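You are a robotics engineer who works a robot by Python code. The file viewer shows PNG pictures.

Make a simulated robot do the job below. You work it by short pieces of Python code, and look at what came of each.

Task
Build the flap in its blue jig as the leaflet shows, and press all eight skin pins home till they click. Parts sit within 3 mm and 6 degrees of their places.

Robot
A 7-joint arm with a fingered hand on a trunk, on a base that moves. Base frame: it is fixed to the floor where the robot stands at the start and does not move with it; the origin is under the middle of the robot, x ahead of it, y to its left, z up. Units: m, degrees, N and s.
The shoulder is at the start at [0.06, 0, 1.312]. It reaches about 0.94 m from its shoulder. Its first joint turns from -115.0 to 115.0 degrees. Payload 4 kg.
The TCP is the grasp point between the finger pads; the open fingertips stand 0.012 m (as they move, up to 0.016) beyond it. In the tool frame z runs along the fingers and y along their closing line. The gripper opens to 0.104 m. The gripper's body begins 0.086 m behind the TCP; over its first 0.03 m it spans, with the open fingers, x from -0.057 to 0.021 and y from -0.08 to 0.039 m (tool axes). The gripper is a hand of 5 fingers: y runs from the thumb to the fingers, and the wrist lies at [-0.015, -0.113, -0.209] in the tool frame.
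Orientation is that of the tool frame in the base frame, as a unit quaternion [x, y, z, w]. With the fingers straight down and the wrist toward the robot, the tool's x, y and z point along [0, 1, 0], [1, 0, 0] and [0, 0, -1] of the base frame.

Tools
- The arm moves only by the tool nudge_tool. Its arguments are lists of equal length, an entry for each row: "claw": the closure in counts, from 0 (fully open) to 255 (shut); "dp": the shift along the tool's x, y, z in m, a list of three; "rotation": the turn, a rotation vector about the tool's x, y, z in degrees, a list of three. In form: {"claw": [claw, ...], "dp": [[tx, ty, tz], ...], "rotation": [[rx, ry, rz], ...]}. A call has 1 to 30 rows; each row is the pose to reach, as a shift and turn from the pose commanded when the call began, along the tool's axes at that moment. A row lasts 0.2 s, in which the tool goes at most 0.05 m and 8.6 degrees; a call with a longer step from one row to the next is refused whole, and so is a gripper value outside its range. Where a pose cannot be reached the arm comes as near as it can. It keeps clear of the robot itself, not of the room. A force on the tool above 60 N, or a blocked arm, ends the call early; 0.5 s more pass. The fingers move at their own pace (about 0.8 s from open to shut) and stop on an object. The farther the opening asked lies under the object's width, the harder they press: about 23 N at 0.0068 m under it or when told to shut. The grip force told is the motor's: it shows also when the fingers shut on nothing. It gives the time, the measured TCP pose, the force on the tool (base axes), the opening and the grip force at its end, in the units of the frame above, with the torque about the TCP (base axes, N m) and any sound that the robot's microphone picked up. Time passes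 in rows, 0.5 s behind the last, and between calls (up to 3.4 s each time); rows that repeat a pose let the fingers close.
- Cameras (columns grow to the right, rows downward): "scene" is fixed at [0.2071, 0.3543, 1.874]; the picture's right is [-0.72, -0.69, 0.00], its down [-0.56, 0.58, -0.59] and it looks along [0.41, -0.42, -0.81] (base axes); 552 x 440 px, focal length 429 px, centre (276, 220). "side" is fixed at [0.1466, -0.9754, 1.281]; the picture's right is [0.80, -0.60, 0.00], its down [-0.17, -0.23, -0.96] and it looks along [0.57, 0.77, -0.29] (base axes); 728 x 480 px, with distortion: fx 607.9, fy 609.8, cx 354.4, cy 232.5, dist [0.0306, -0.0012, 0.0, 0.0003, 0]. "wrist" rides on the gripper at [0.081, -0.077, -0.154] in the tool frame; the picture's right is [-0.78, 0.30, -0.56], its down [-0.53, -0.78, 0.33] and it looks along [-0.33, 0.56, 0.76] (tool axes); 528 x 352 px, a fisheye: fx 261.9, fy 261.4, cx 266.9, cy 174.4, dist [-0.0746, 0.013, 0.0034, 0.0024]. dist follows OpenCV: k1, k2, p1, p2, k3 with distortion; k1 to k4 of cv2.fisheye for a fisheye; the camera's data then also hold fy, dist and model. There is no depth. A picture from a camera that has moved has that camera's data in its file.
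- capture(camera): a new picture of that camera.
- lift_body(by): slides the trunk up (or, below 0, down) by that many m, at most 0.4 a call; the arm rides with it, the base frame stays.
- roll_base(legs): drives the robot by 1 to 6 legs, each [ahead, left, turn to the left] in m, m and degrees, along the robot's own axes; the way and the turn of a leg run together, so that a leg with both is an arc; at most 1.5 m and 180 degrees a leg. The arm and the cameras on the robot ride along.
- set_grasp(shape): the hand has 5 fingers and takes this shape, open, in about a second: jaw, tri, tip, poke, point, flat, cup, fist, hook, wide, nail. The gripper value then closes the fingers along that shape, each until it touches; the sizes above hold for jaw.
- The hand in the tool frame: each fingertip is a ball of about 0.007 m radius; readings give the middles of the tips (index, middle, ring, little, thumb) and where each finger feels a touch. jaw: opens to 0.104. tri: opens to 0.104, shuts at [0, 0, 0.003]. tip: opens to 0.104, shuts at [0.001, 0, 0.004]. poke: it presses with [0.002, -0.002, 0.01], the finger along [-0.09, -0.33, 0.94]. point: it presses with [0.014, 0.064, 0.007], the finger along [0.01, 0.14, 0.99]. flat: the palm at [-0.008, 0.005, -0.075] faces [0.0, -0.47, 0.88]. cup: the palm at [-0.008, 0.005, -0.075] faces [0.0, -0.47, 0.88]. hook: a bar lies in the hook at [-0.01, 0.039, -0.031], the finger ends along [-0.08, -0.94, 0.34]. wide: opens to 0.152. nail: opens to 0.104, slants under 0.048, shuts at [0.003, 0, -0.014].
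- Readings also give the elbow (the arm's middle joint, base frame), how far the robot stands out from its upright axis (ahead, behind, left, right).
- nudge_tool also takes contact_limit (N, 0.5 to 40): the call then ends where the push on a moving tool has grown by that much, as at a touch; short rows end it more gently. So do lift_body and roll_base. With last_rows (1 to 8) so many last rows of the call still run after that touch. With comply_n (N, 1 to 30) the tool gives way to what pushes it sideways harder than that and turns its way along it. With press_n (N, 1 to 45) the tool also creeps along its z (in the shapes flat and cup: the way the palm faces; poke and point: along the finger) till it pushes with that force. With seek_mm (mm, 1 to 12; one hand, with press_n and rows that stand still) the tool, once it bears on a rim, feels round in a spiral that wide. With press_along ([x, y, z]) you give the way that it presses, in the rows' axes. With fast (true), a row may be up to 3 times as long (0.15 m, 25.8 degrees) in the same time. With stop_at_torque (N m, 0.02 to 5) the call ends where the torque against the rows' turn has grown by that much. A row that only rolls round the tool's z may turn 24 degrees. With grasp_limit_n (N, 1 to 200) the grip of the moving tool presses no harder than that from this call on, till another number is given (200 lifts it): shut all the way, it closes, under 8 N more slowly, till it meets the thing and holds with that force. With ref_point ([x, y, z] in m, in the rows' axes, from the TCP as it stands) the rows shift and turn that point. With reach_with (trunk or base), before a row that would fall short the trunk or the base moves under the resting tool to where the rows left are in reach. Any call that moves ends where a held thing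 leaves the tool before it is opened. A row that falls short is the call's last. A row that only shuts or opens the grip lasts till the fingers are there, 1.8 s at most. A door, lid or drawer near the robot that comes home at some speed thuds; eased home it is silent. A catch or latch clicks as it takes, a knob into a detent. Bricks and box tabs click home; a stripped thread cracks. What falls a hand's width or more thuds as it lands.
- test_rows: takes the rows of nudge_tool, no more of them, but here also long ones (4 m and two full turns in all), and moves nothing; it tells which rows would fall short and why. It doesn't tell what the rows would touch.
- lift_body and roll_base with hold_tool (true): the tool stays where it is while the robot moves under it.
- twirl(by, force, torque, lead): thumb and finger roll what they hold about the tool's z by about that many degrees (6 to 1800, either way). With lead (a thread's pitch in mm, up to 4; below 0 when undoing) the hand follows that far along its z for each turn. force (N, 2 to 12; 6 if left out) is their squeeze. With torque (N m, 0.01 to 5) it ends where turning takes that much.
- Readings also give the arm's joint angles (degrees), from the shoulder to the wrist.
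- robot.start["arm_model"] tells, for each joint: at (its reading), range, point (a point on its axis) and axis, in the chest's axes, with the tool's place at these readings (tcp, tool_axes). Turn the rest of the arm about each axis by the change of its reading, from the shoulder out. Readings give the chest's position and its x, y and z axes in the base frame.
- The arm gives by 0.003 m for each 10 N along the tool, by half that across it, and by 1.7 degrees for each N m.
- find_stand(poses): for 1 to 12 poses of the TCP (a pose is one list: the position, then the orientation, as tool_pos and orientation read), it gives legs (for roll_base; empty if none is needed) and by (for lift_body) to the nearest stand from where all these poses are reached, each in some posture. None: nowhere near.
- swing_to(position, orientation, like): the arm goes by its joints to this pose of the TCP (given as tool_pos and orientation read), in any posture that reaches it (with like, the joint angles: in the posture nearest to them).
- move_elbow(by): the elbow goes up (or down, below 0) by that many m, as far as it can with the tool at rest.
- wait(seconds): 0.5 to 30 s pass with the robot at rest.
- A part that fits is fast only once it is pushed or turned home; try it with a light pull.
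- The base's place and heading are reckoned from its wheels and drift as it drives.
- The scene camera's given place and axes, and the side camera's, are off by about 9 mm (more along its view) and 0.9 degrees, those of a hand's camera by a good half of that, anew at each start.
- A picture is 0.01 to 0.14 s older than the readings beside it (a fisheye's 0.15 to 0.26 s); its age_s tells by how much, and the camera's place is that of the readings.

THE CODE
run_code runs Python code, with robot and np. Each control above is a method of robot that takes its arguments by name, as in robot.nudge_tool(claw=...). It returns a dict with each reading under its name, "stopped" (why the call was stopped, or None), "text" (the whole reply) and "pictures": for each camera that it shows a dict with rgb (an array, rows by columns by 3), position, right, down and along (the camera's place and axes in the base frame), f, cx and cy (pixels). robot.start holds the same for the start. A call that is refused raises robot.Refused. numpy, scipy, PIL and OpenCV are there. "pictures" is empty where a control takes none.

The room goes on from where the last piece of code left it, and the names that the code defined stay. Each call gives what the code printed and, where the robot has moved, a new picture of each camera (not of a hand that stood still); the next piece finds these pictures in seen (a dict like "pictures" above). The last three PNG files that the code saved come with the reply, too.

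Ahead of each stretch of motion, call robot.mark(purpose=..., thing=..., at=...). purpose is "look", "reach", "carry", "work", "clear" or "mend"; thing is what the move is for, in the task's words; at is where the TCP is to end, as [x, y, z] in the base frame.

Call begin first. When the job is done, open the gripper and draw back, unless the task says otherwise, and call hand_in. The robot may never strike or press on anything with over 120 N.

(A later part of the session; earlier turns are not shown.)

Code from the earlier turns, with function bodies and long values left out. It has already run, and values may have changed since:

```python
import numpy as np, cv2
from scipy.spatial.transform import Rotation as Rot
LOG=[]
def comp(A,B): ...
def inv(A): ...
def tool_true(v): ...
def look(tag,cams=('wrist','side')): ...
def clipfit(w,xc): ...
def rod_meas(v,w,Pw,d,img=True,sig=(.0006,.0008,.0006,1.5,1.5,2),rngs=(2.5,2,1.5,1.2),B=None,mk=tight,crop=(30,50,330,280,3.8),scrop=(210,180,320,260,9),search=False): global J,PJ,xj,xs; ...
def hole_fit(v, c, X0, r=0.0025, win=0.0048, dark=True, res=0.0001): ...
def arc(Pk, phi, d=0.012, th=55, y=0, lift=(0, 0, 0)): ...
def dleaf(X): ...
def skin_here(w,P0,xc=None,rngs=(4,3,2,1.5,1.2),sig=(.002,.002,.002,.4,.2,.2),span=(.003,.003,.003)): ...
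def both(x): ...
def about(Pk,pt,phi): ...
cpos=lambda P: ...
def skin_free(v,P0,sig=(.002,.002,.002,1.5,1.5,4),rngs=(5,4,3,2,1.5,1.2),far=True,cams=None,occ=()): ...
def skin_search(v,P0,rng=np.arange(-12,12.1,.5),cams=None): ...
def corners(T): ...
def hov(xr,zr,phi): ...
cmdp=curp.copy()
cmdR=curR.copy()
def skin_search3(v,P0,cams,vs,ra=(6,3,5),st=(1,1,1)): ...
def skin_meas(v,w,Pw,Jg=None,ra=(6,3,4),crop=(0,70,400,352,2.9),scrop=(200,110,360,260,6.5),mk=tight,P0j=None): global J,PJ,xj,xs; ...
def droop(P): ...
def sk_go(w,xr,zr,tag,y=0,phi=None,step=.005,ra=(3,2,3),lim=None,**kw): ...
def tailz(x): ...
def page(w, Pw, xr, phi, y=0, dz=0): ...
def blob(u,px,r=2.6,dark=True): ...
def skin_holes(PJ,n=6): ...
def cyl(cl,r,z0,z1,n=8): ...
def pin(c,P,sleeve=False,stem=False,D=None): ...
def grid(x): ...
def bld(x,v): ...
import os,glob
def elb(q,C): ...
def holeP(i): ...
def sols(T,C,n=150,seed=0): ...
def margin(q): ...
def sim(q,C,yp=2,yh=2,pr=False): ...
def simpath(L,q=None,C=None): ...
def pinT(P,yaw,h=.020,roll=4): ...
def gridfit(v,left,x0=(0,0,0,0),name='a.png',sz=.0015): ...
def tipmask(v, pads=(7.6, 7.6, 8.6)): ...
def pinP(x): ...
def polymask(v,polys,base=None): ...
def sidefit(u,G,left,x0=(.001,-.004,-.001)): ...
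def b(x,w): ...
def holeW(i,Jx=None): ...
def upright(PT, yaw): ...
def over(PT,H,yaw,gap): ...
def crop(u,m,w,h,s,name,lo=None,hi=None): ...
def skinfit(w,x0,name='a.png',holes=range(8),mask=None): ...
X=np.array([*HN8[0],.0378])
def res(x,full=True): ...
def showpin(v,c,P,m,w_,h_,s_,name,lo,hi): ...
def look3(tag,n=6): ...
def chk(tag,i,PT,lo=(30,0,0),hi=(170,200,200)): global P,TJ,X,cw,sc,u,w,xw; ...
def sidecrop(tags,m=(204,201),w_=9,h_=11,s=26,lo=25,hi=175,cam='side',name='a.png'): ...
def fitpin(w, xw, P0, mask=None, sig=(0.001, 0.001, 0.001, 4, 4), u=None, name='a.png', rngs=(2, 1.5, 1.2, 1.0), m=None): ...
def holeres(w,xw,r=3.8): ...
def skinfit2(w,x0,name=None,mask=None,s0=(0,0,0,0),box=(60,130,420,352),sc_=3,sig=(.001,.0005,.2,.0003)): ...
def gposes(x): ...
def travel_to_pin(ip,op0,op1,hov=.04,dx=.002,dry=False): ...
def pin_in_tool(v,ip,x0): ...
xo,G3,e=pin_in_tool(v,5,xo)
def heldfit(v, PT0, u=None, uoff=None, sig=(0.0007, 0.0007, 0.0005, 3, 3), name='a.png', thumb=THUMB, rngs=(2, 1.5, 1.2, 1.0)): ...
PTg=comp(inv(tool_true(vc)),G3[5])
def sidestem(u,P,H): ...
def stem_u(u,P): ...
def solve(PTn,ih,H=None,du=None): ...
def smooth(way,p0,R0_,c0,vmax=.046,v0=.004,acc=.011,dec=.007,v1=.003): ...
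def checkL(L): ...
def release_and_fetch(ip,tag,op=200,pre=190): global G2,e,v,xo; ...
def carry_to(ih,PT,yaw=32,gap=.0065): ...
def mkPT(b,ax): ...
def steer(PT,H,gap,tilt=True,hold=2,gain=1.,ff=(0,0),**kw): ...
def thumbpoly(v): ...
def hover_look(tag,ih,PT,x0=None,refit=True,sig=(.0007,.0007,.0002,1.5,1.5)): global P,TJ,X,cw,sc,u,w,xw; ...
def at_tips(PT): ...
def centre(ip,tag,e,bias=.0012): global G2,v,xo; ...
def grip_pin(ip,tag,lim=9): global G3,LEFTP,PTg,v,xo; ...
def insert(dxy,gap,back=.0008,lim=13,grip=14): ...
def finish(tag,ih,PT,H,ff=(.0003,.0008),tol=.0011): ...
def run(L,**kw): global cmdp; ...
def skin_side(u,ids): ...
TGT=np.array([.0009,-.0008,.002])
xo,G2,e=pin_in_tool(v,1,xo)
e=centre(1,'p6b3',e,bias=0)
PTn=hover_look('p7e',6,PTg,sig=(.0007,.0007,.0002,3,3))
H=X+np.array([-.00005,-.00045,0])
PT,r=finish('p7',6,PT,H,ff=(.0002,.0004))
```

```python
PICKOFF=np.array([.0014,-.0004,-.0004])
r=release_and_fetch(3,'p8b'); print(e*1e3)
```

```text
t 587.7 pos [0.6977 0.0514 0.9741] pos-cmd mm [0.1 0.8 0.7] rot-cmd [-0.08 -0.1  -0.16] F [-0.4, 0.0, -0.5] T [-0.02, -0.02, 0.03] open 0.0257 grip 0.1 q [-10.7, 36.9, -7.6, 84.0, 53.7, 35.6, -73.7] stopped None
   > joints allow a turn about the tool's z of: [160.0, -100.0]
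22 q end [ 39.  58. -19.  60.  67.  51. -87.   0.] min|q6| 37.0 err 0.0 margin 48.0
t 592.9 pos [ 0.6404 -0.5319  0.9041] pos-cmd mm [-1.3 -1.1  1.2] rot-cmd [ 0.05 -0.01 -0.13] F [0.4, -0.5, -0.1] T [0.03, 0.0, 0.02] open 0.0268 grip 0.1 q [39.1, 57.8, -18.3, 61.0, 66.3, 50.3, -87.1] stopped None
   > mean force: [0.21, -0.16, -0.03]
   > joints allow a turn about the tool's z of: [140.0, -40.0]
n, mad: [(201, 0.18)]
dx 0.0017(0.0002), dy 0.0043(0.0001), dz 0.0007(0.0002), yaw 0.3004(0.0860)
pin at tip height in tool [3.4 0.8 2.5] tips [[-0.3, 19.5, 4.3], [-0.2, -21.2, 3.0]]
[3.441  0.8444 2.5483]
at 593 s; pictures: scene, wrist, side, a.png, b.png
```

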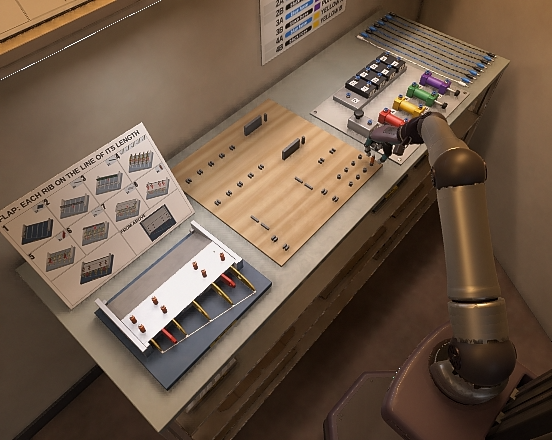

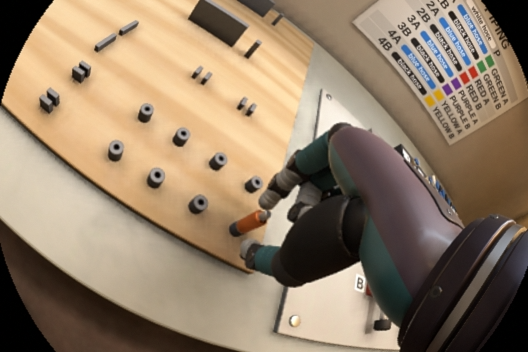

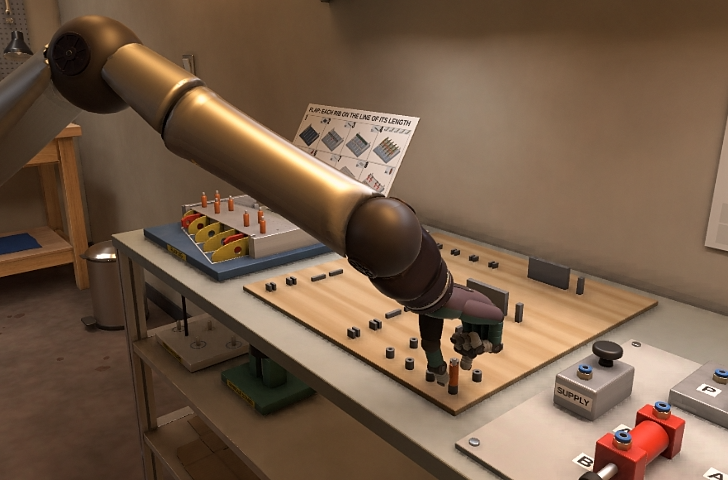

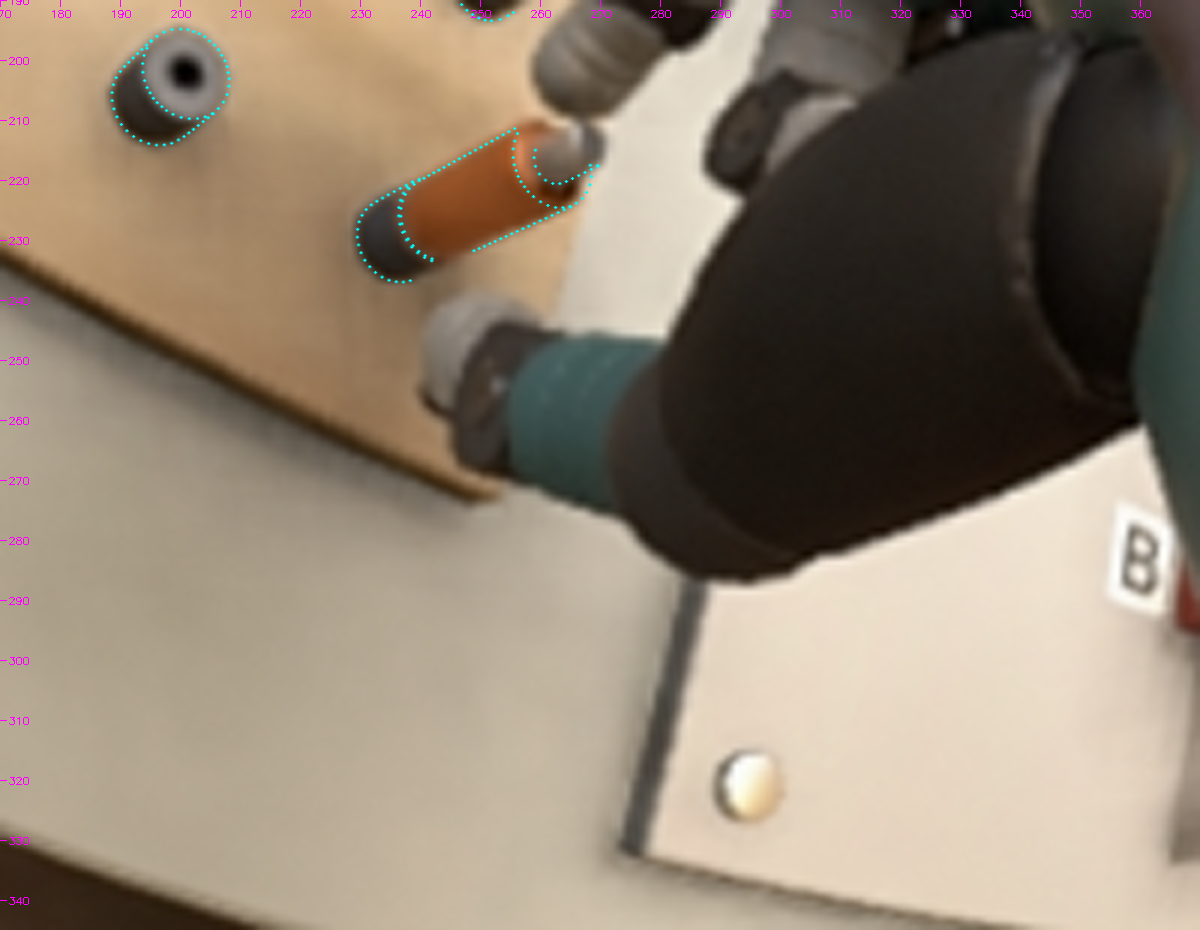

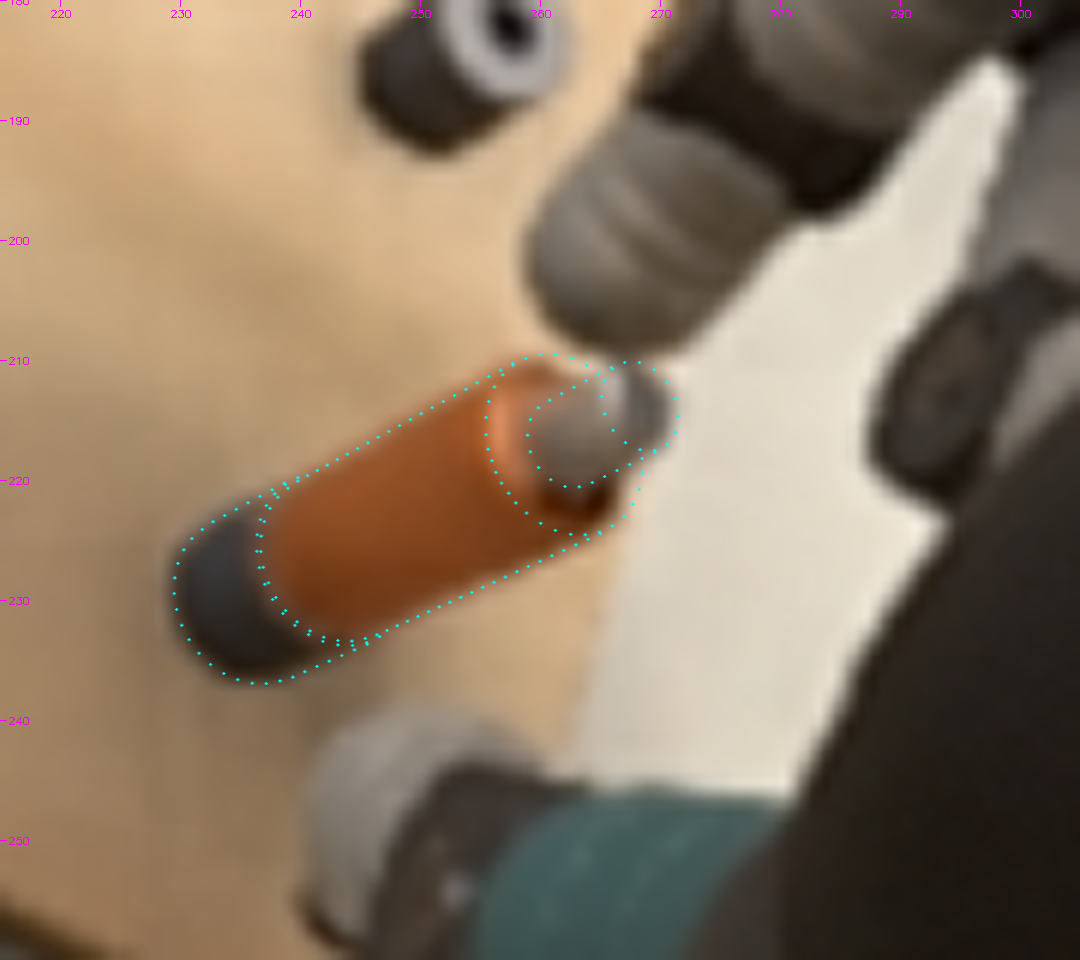

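```python
e=centre(3,'p8b',e,bias=.0009); print(e*1e3)
if abs(e[0]-TGT[0])<.001: ok=grip_pin(3,'p8c')
```

```text
centre [1.6 1.2 0. ]
t 593.8 pos [ 0.6414 -0.5287  0.903 ] pos-cmd mm [-1.4  0.4 -0. ] rot-cmd [ 0.13  0.07 -0.12] F [-0.6, 0.0, -0.5] T [0.03, -0.01, -0.03] open 0.0248 grip 0.0 q [38.8, 57.7, -18.2, 61.2, 66.2, 50.0, -87.1] stopped None
   > joints allow a turn about the tool's z of: [140.0, -50.0]
n, mad: [(183, 0.21)]
dx 0.0006(0.0002), dy 0.0036(0.0001), dz 0.0019(0.0002), yaw 0.2849(0.0981)
pin at tip height in tool [-0.5 -1.3  2.4] tips [[-0.3, 19.5, 4.3], [0.5, -19.6, 4.4]]
   centre [-1.4 -0.4  0. ]
t 594.6 pos [ 0.6425 -0.5303  0.9041] pos-cmd mm [-0.   0.3  1.1] rot-cmd [ 0.13  0.07 -0.12] F [0.4, -0.1, 0.4] T [-0.02, -0.02, 0.02] open 0.0192 grip 0.0 q [39.0, 57.9, -18.2, 60.7, 66.1, 50.2, -86.8] stopped None
   > joints allow a turn about the tool's z of: [140.0, -40.0]
n, mad: [(189, 0.21)]
dx 0.0009(0.0002), dy 0.0020(0.0001), dz 0.0011(0.0002), yaw 0.2563(0.0910)
pin at tip height in tool [ 1.2 -1.7  2.5] tips [[0.6, 17.7, 3.5], [-0.3, -18.1, 2.9]]
[ 1.1657 -1.6822  2.4956]
t 596.2 pos [ 0.6425 -0.5304  0.904 ] pos-cmd mm [-0.   0.2  1. ] rot-cmd [ 0.13  0.07 -0.12] F [-1.1, -0.2, 0.6] T [-0.01, -0.04, 0.0] open 0.0074 grip 7.3 q [39.0, 57.9, -18.2, 60.7, 66.1, 50.2, -86.8] stopped None
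   > mean force: [-0.45, -0.04, 0.11]
   > touch: [[0.0025, 0.0063, 0.003], -, -, -, [0.0027, -0.0045, 0.0044]]
   > joints allow a turn about the tool's z of: [140.0, -40.0]
n, mad: [(171, 0.22)]
dx 0.0007(0.0002), dy 0.0021(0.0001), dz 0.0013(0.0003), yaw 0.3483(0.0961)
pin at tip height in tool [ 1.3 -1.7  2.3] tips [[2.1, 11.2, 3.9], [0.0, -10.4, 2.8]]
   ok True [ 1.3 -3.5 21.2]
at 596 s; pictures: scene, wrist, side, a.png, c.png
```

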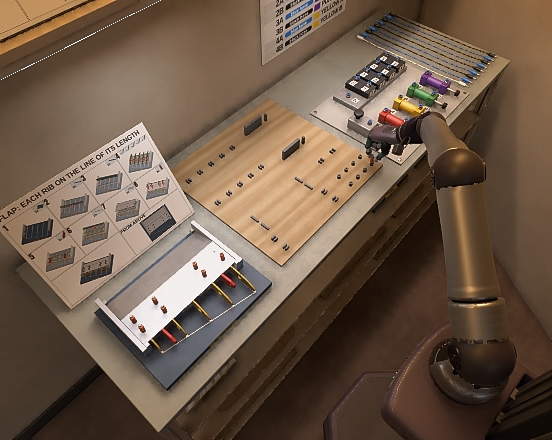

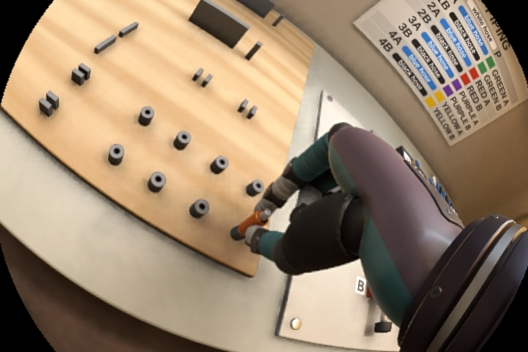

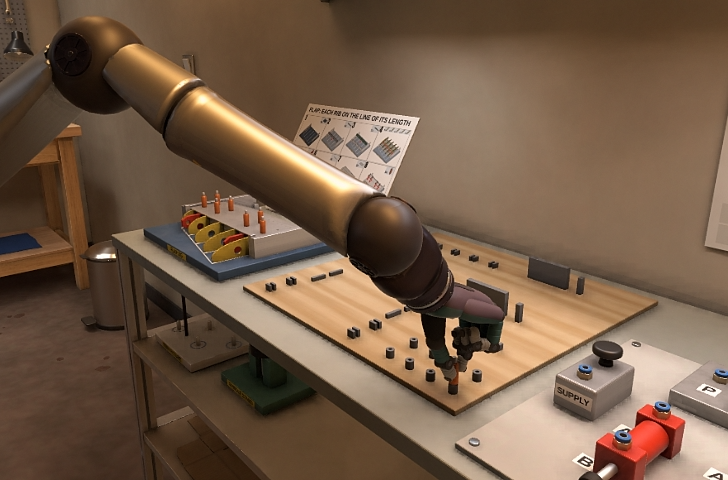

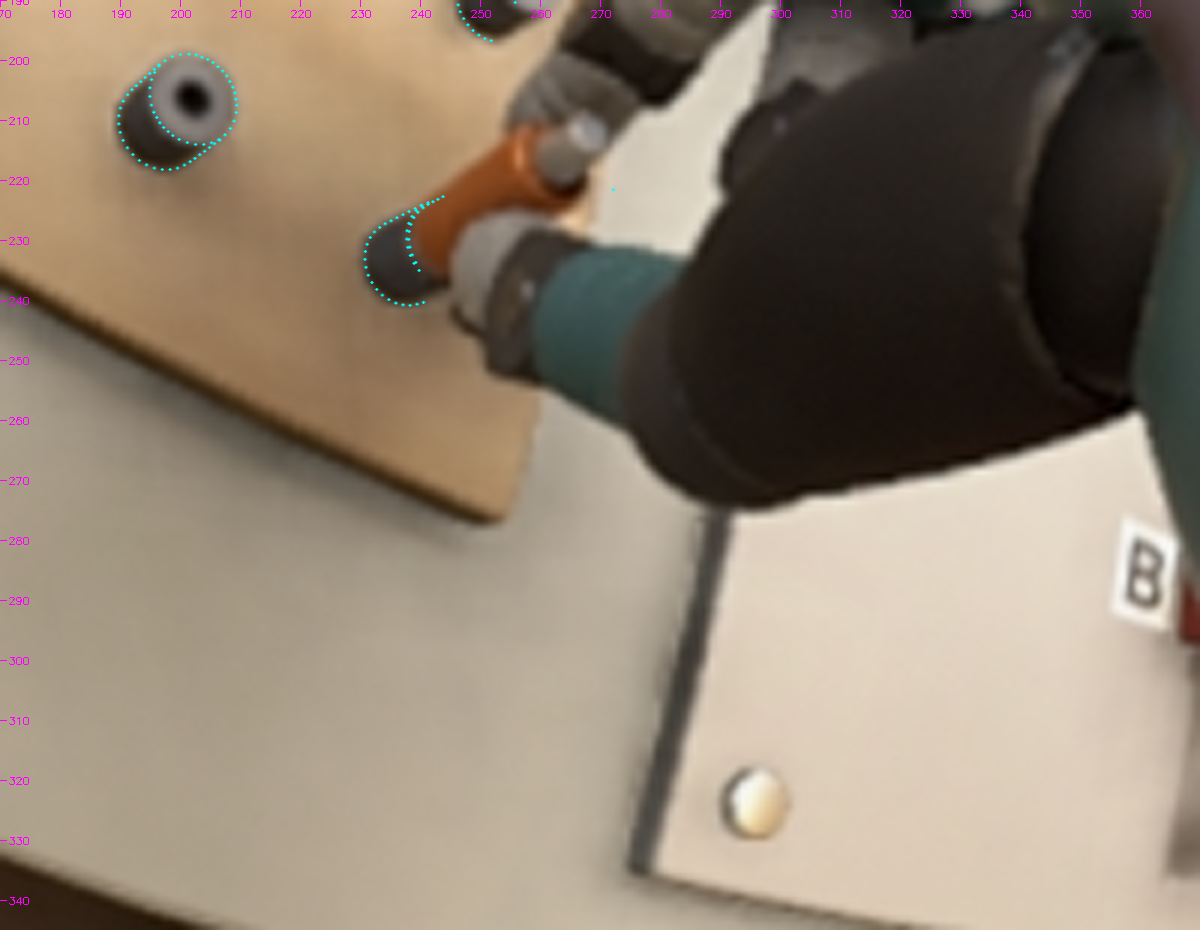

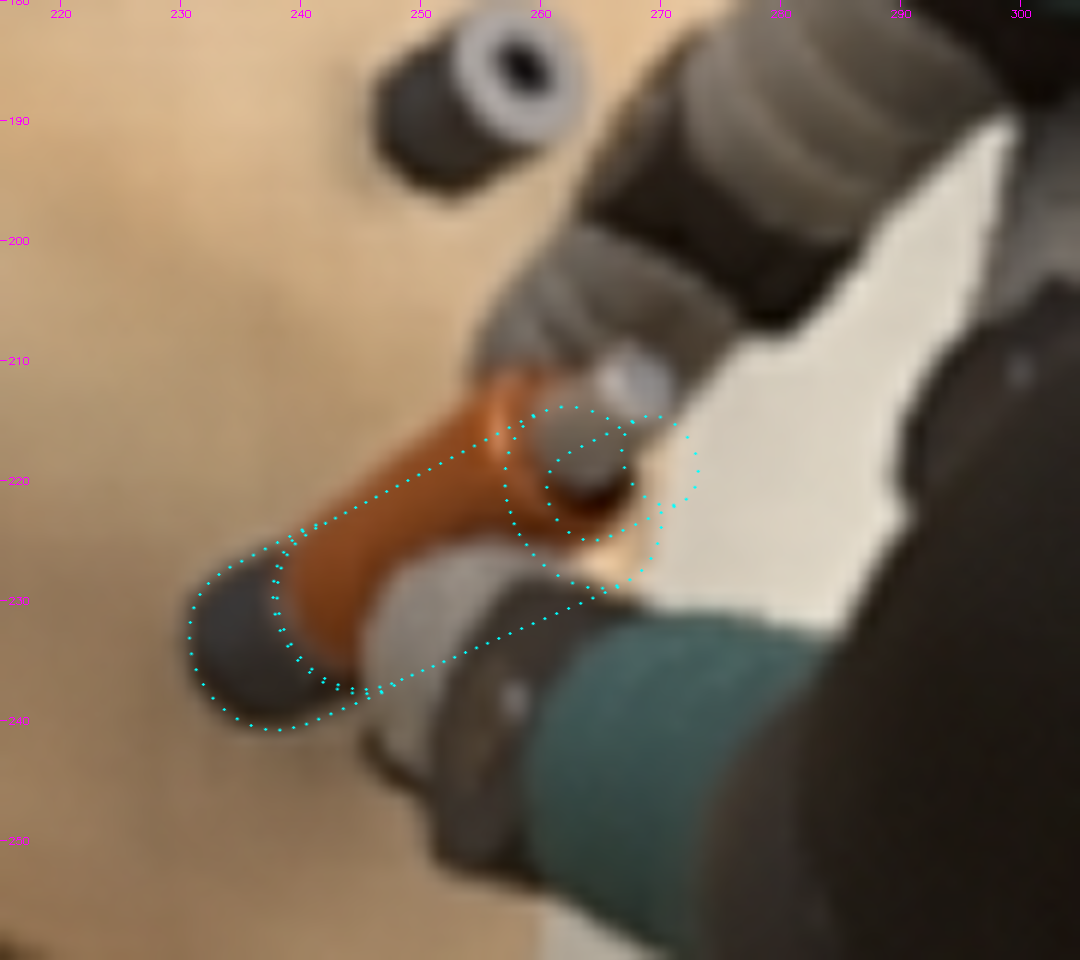

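```python
w,u,sc=look3('p8d',n=5)
Tt=tool_true(w); P0=G3[3]; th=thumbpoly(w)
PT0=comp(inv(Tt),P0)
best=None
for rx,ry in [(0,5),(-3,5),(0,8),(-3,8)]:
    R=Rot.from_euler('xy',[rx,ry],degrees=True).as_matrix(); Pw=(P0[0]+R[:,2]*.004-[0,0,.004],R@P0[1])
    PTn=heldfit(w,comp(inv(Tt),Pw),name='a.png',sig=(.0007,.0007,.0003,4,4),thumb=th)
    a=PTn[1][:,2]; k=(.0035-PTn[0][2])/a[2]; print('  at tip height',((PTn[0]+a*k)*1e3).round(1))
print(PT0[0]*1e3,np.degrees(PT0[1][:2,2]))
```

```text
n, mad: [(23, 0.29)]
x 0.6416(0.0004), y -0.5304(0.0003), z 0.8816(0.0003), rx -0.8385(1.0346), ry 4.0034(1.0913)
   in tool: bottom [ 1.7 -3.1 21.3] axis [0.6 9.5] tip [ 1.6 -4.9 32.1]
  at tip height [ 1.9 -0.1  3.5]
n, mad: [(34, 0.15)]
x 0.6414(0.0004), y -0.5305(0.0003), z 0.8816(0.0003), rx -3.6941(0.7235), ry 4.5677(0.9935)
   in tool: bottom [ 1.6 -3.3 21.2] axis [ 3.5 10.2] tip [ 0.9 -5.2 32.1]
  at tip height [ 2.7 -0.1  3.5]
n, mad: [(33, 0.1)]
x 0.6415(0.0004), y -0.5306(0.0003), z 0.8815(0.0003), rx -2.0246(0.7530), ry 7.9224(0.9969)
   in tool: bottom [ 1.5 -3.2 21.3] axis [ 1.6 13.4] tip [ 1.2 -5.8 32. ]
  at tip height [2.1 1.  3.5]
n, mad: [(32, 0.09)]
x 0.6415(0.0004), y -0.5306(0.0003), z 0.8816(0.0003), rx -2.0673(0.7535), ry 7.8967(0.9990)
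   in tool: bottom [ 1.5 -3.2 21.3] axis [ 1.7 13.4] tip [ 1.2 -5.8 32. ]
  at tip height [2.1 1.  3.5]
[ 1.3079 -3.4819 21.1745] [-0.0484  5.5226]
at 596 s; pictures: a.png
```

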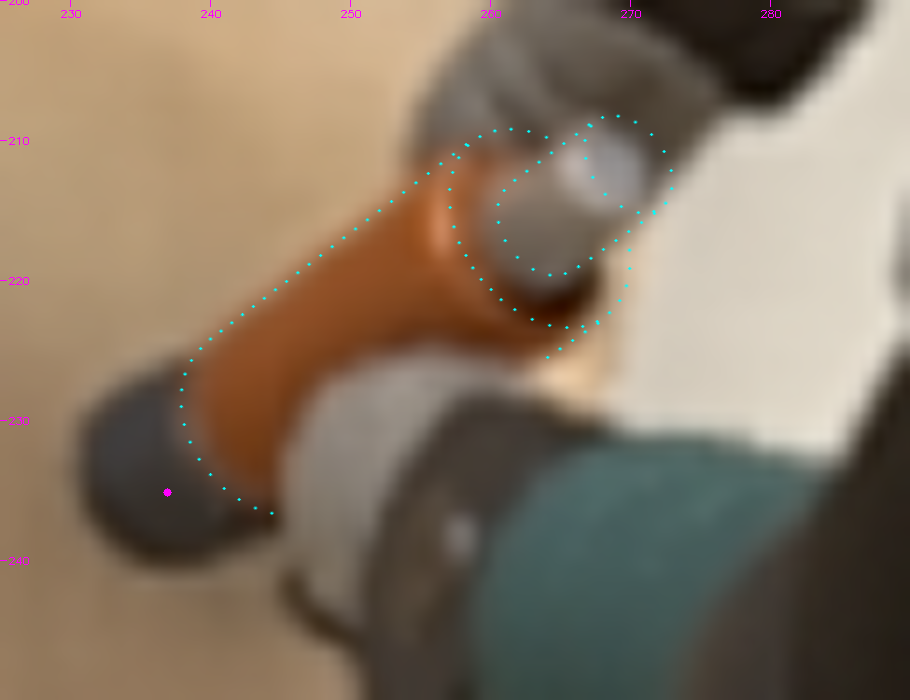

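```python
p=cmdp+cmdR@np.array([-.0002,-.0019,0])
robot.mark(purpose='reach',thing='skin pin',at=[float(a) for a in p])
r=run([(p,cmdR,255),(p,cmdR,255)],grasp_limit_n=9)
v=look('p8d',cams=('wrist','side')); LEFTP=[3]; xo,G3,e2=pin_in_tool(v,3,xo); os.replace('b.png','c.png'); LEFTP=[]
w,u,sc=look3('p8d',n=5)
Tt=tool_true(w); P0=G3[3]; th=thumbpoly(w)
for rx,ry in [(0,0),(-2,3)]:
    R=Rot.from_euler('xy',[rx,ry],degrees=True).as_matrix(); Pw=(P0[0]+R[:,2]*.004-[0,0,.004],R@P0[1])
    PTn=heldfit(w,comp(inv(Tt),Pw),name='a.png',sig=(.0007,.0007,.0003,4,4),thumb=th)
    a=PTn[1][:,2]; k=(.0035-PTn[0][2])/a[2]; print('  at tip height',((PTn[0]+a*k)*1e3).round(1))
```

```text
t 597.1 pos [ 0.6409 -0.5318  0.9025] pos-cmd mm [ 0.3 -1.  -0.3] rot-cmd [ 0.05 -0.01 -0.13] F [0.7, -0.2, 0.8] T [0.0, 0.0, 0.04] open 0.0073 grip 9.3 q [39.2, 58.0, -18.2, 60.8, 66.2, 50.3, -87.0] stopped None
   > touch: [[0.002, 0.0062, 0.0027], -, -, -, [0.0019, -0.0053, 0.0036]]
   > joints allow a turn about the tool's z of: [140.0, -40.0]
n, mad: [(172, 0.24)]
dx 0.0002(0.0002), dy 0.0026(0.0001), dz 0.0011(0.0003), yaw 0.1982(0.1012)
pin at tip height in tool [ 1.7 -0.4  1.8] tips [[1.6, 11.5, 3.7], [0.0, -10.4, 2.8]]
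n, mad: [(21, 0.42)]
x 0.6403(0.0004), y -0.5297(0.0003), z 0.8814(0.0003), rx -0.1737(1.0416), ry 0.4164(1.1772)
   in tool: bottom [ 2.3 -2.4 20.7] axis [0.2 6. ] tip [ 2.3 -3.5 31.7]
  at tip height [ 2.4 -0.5  3.5]
n, mad: [(33, 0.21)]
x 0.6405(0.0005), y -0.5300(0.0004), z 0.8814(0.0003), rx -1.6455(0.8742), ry 4.8431(1.3019)
   in tool: bottom [ 2.  -2.2 20.7] axis [ 1.5 10.4] tip [ 1.7 -4.2 31.6]
  at tip height [2.5 1.  3.5]
at 597 s; pictures: scene, wrist, side, c.png, a.png
```

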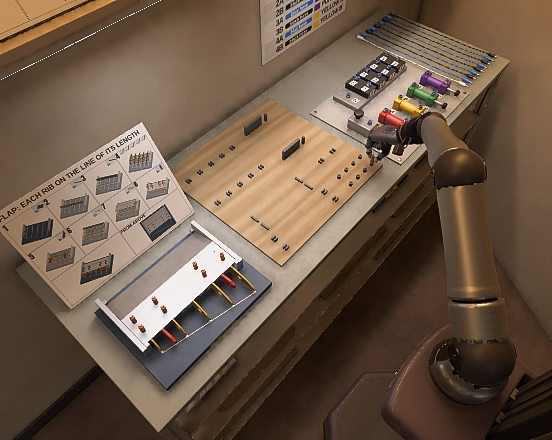

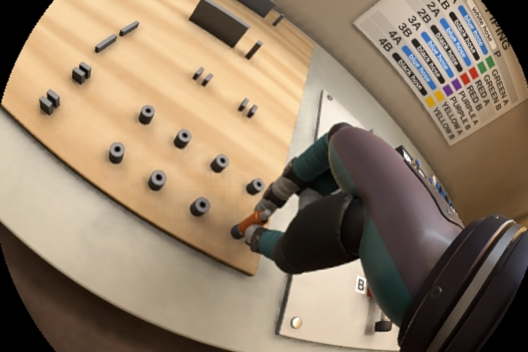

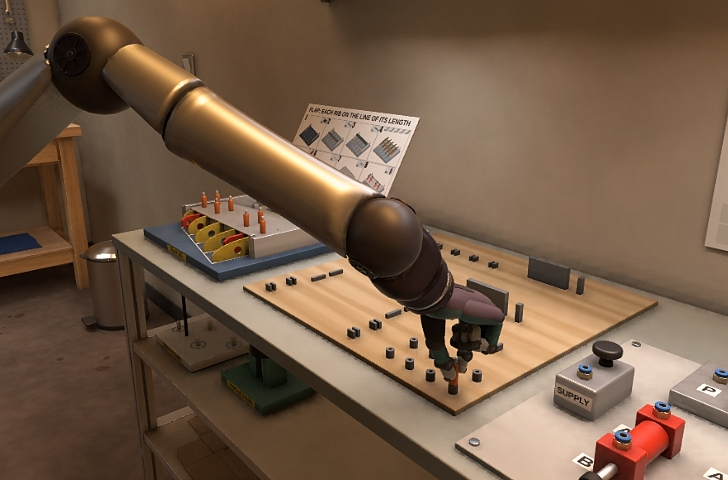

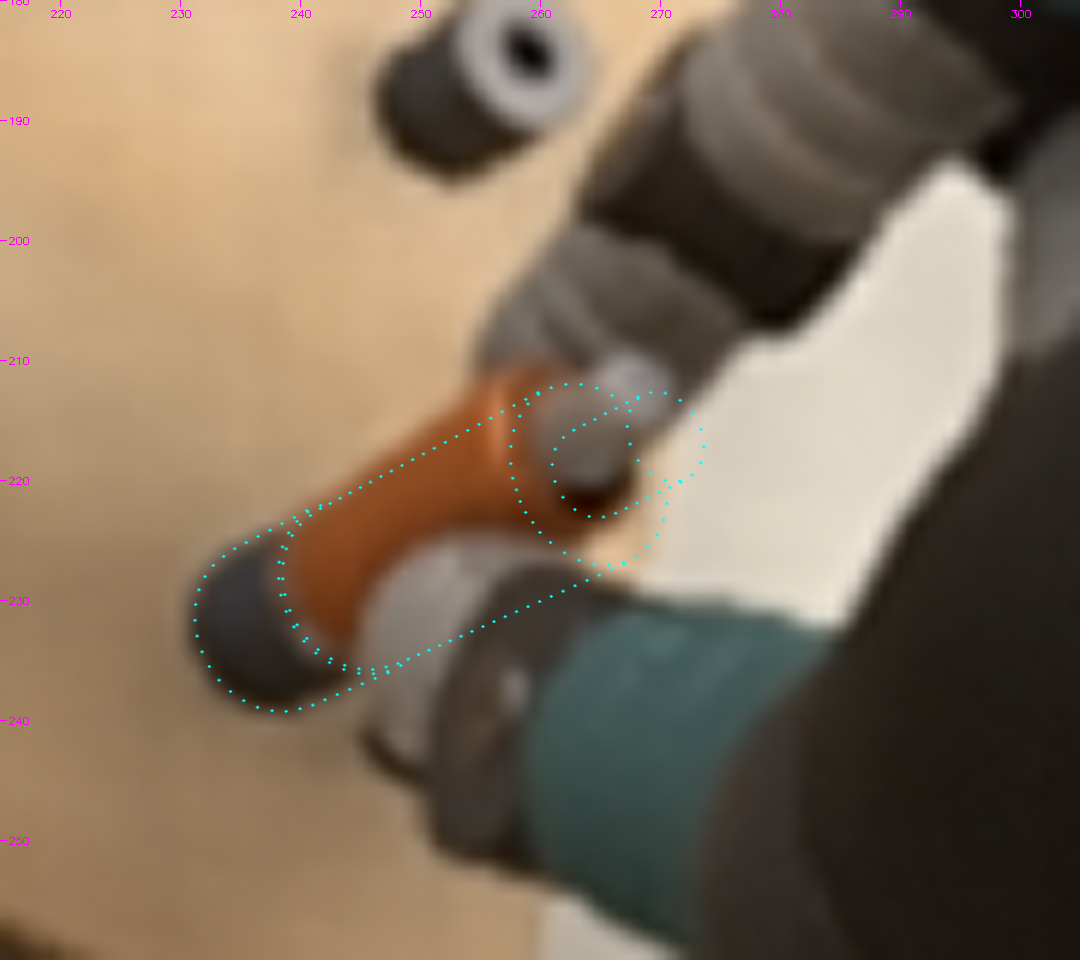

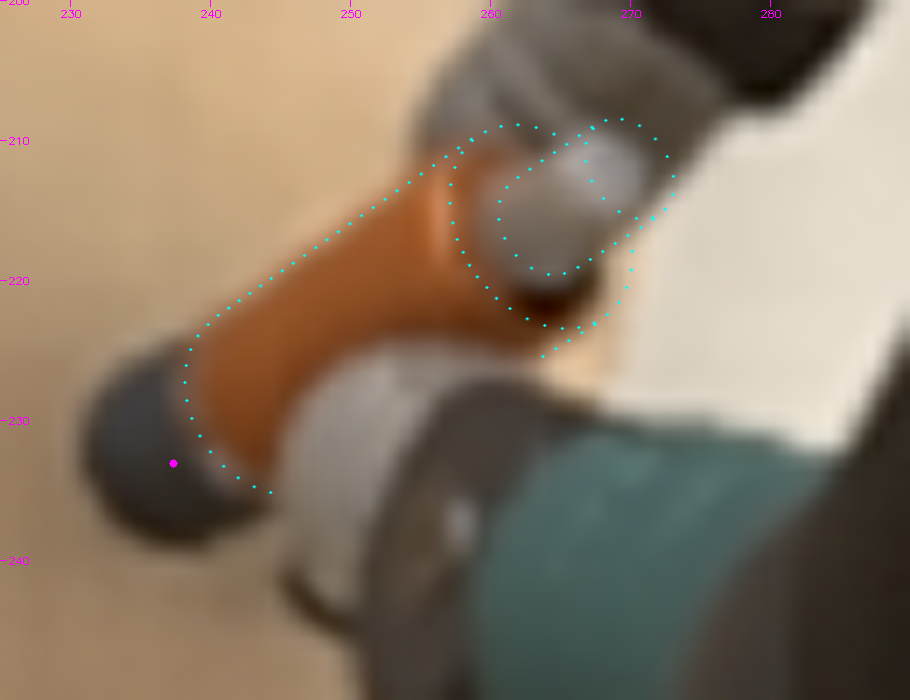

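```python
def mkPT(b,ax):
    a=np.array([np.radians(ax[0]),np.radians(ax[1]),0.]); a[2]=-np.sqrt(1-a[0]**2-a[1]**2)
    a0=PTn[1][:,2]; c=np.cross(a0,a); R=Rot.from_rotvec(c).as_matrix()@PTn[1]
    return (np.array(b)*1e-3,R)
PTg=mkPT([2.1,-2.2,20.8],[1.5,8.0]); print(np.degrees(PTg[1][:2,2]))
r=carry_to(7,PTg,yaw=42); PTn=hover_look('p8e',7,PTg,sig=(.0007,.0007,.0002,3,3)); PT,H,d=solve(PTn,7)
```

```text
[1.5001 8.0009]
24 q end [ -8.  42.  -5.  79.  59.  35. -79.   0.] min|q6| 35.0 err 0.0 margin 55.0
t 602.7 pos [0.73   0.0494 0.9576] pos-cmd mm [ 0.  -1.6 -0.2] rot-cmd [-0.19 -0.1  -0.16] F [0.2, -0.4, 0.5] T [0.02, -0.02, -0.01] open 0.0074 grip 9.3 q [-8.2, 42.2, -5.8, 78.9, 59.1, 35.2, -79.1] stopped None
   > mean force: [0.28, -0.17, 0.01]
   > touch: [[0.0016, 0.0063, 0.0028], -, -, -, [0.0023, -0.0053, 0.0048]]
   > joints allow a turn about the tool's z of: [160.0, -80.0]
[[1.6, 11.5, 3.7], [1.1, -10.4, 3.8]]
n, mad: [(32, 0.19)]
x 0.7279(0.0005), y 0.0520(0.0002), z 0.9375(0.0002), rx -0.9687(0.7270), ry -0.0103(1.0854)
   in tool: bottom [ 2.7 -2.5 20.8] axis [1.9 8.5] tip [ 2.3 -4.2 31.7]
n, mad: [(1882, 0.31)]
jx 0.6705(0.0000), jy 0.1791(0.0000), jz 0.8821(0.0001), jyaw 2.7791(0.0196), rx 0.0584(0.0315), ry -0.0978(0.0293)
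hole residuals {}
tip-nominal hole [-0.7 -0.   6.7] tilt [0.1 1. ]
   stem rows [[0.49, 196.5], [0.51, 180.75], [0.51, 175.5]]
   hole wrist [-0.01 -0.55  0.  ] side says -0.01 -> [-0.01 -0.55  0.  ]
   depth corr 1.9 tip-hole [0.5 0.5 5.2]
at 603 s; pictures: scene, wrist, side, a.png, b.png
```

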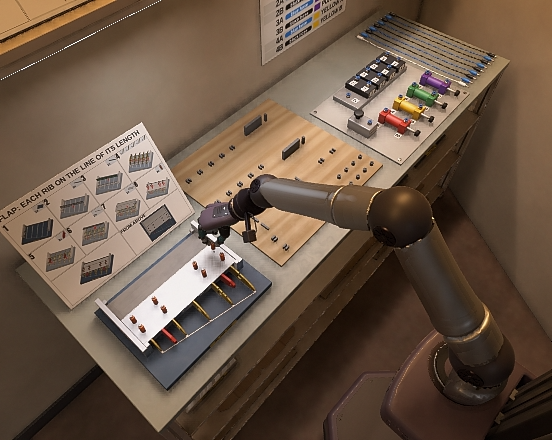

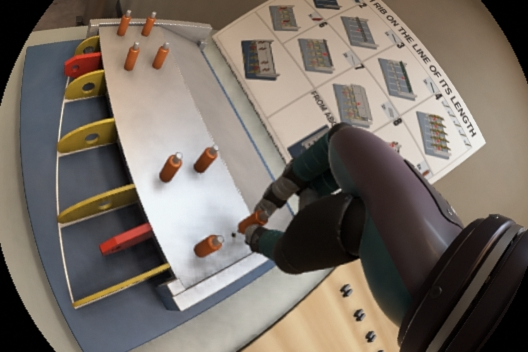

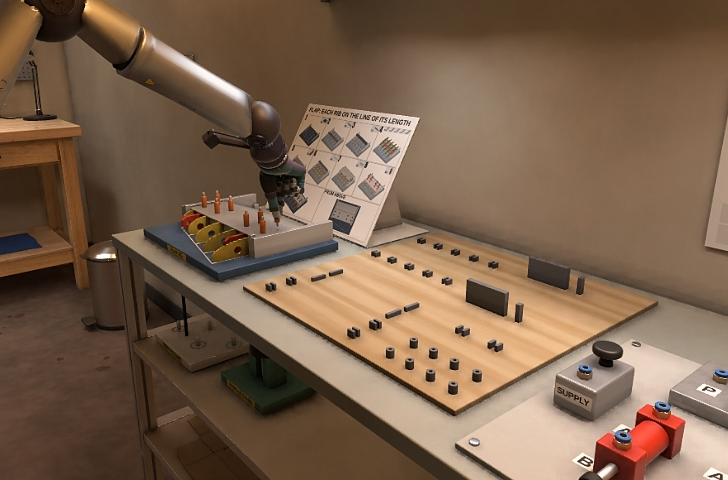

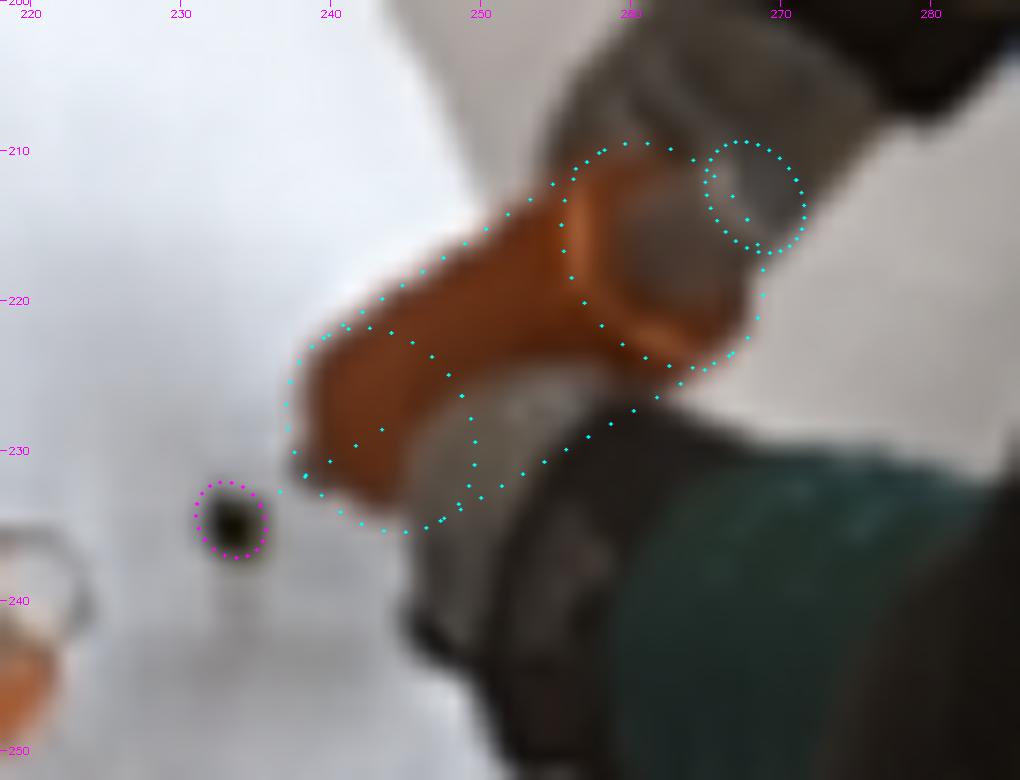

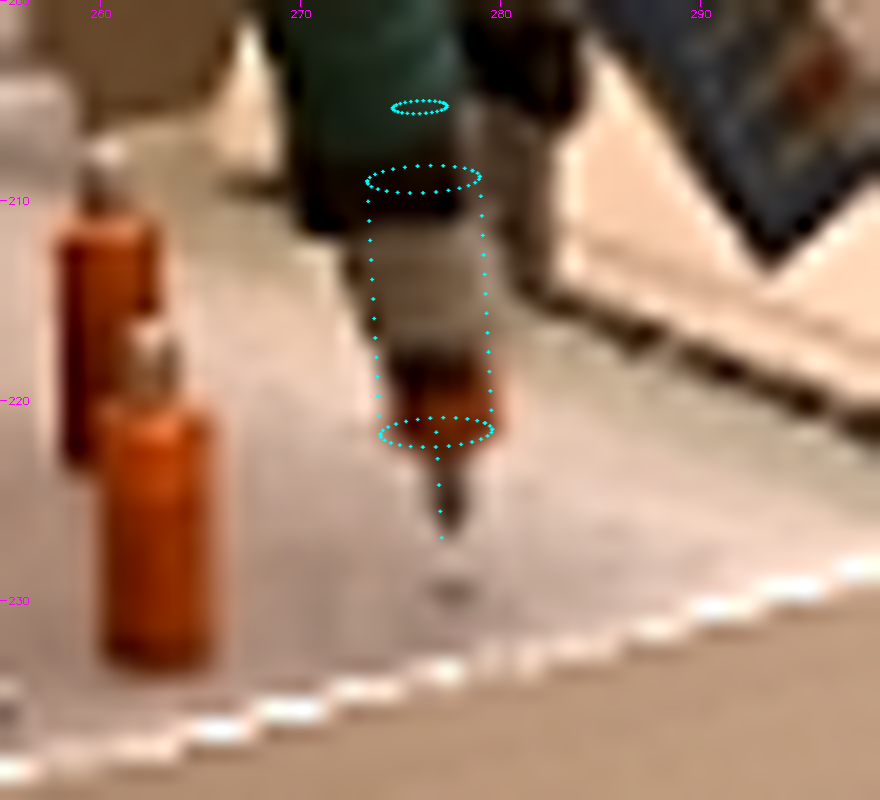

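```python
PT,r=finish('p8',7,PT,H,ff=(.0001,.0000))
```

```text
steer mm [-0.3 -0.6 -3.2] deg [ 1.  -0.1  0. ]
t 603.5 pos [0.7292 0.0482 0.9539] pos-cmd mm [-0.4 -1.7 -0.7] rot-cmd [-0.04  0.1  -0.26] F [-1.1, 0.0, 0.3] T [-0.01, -0.01, 0.01] open 0.0074 grip 8.5 q [-6.7, 42.4, -4.6, 79.4, 60.6, 35.4, -80.9] stopped None
   > mean force: [0.1, 0.05, 0.14]
   > touch: [[0.0026, 0.0056, 0.0029], -, -, -, [0.0021, -0.0051, 0.0038]]
   > joints allow a turn about the tool's z of: [160.0, -90.0]
[[1.6, 11.5, 3.7], [1.1, -10.4, 3.8]]
n, mad: [(1801, 0.31)]
jx 0.6704(0.0000), jy 0.1823(0.0000), jz 0.8813(0.0001), jyaw 2.7261(0.0198), rx 0.1185(0.0316), ry 0.0626(0.0295)
hole residuals {}
tip-nominal hole [-0.9 -3.4  2.9] tilt [ 0.1 -0.2]
   stem rows [[-0.1, 204.25], [-0.13, 198.5], [-0.18, 128.25]]
   depth corr -0.5 tip-hole [-1.2 -2.9  3.3]
   steer mm [ 0.9  2.5 -1.6] deg [-0.2 -0.1  0. ]
t 604.3 pos [0.7298 0.0513 0.9527] pos-cmd mm [-0.7 -1.1 -0.4] rot-cmd [ 0.01  0.19 -0.04] F [0.5, 0.4, 0.0] T [0.01, 0.01, 0.0] open 0.0074 grip 8.6 q [-7.0, 42.7, -4.5, 79.2, 60.6, 35.1, -80.7] stopped None
   > touch: [[0.0017, 0.0067, 0.0029], -, -, -, [0.0017, -0.0058, 0.0039]]
   > joints allow a turn about the tool's z of: [160.0, -80.0]
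[[1.6, 11.5, 3.7], [1.1, -10.4, 3.8]]
n, mad: [(1785, 0.29)]
jx 0.6714(0.0000), jy 0.1825(0.0000), jz 0.8805(0.0001), jyaw 2.6732(0.0200), rx 0.0002(0.0329), ry 0.1056(0.0302)
hole residuals {}
tip-nominal hole [ 0.2 -0.9  1.3] tilt [ 0.1 -0.2]
   stem rows [[-0.36, 155.25], [-0.35, 151.25], [-0.31, 146.0], [-0.29, 59.0]]
   depth corr -1.3 tip-hole [-0.6 -0.4  2.3]
t 606.0 pos [0.732  0.0526 0.9495] pos-cmd mm [0. 0. 0.] rot-cmd [ 0.01  0.19 -0.04] F [0.4, -0.4, 2.1] T [-0.02, -0.01, -0.02] open 0.0072 grip 9.5 q [-7.1, 43.2, -4.2, 78.9, 60.6, 34.7, -80.7] stopped stopped in row 6: the force on the tool changed by as much as was asked; the commanded pose now lies on the row's line, as far along as the tool got
   > touch: [[0.0015, 0.0072, 0.0021], -, -, -, [0.002, -0.0039, 0.0037]]
   > joints allow a turn about the tool's z of: [160.0, -80.0]
   > stopped in row 6: the force on the tool changed by as much as was asked; the commanded pose now lies on the row's line, as far along as the tool got
   depth at first resistance mm 0.4
[[1.6, 11.5, 3.7], [1.1, -10.4, 3.8]]
n, mad: [(1844, 0.31)]
jx 0.6712(0.0000), jy 0.1824(0.0000), jz 0.8820(0.0001), jyaw 2.6498(0.0196), rx 0.1574(0.0305), ry 0.0179(0.0286)
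hole residuals {}
tip-nominal hole [ 0.3  1.7 -1.4] tilt [ 0.2 -0.2]
at 606 s; pictures: scene, wrist, side, c.png, a.png, b.png
```

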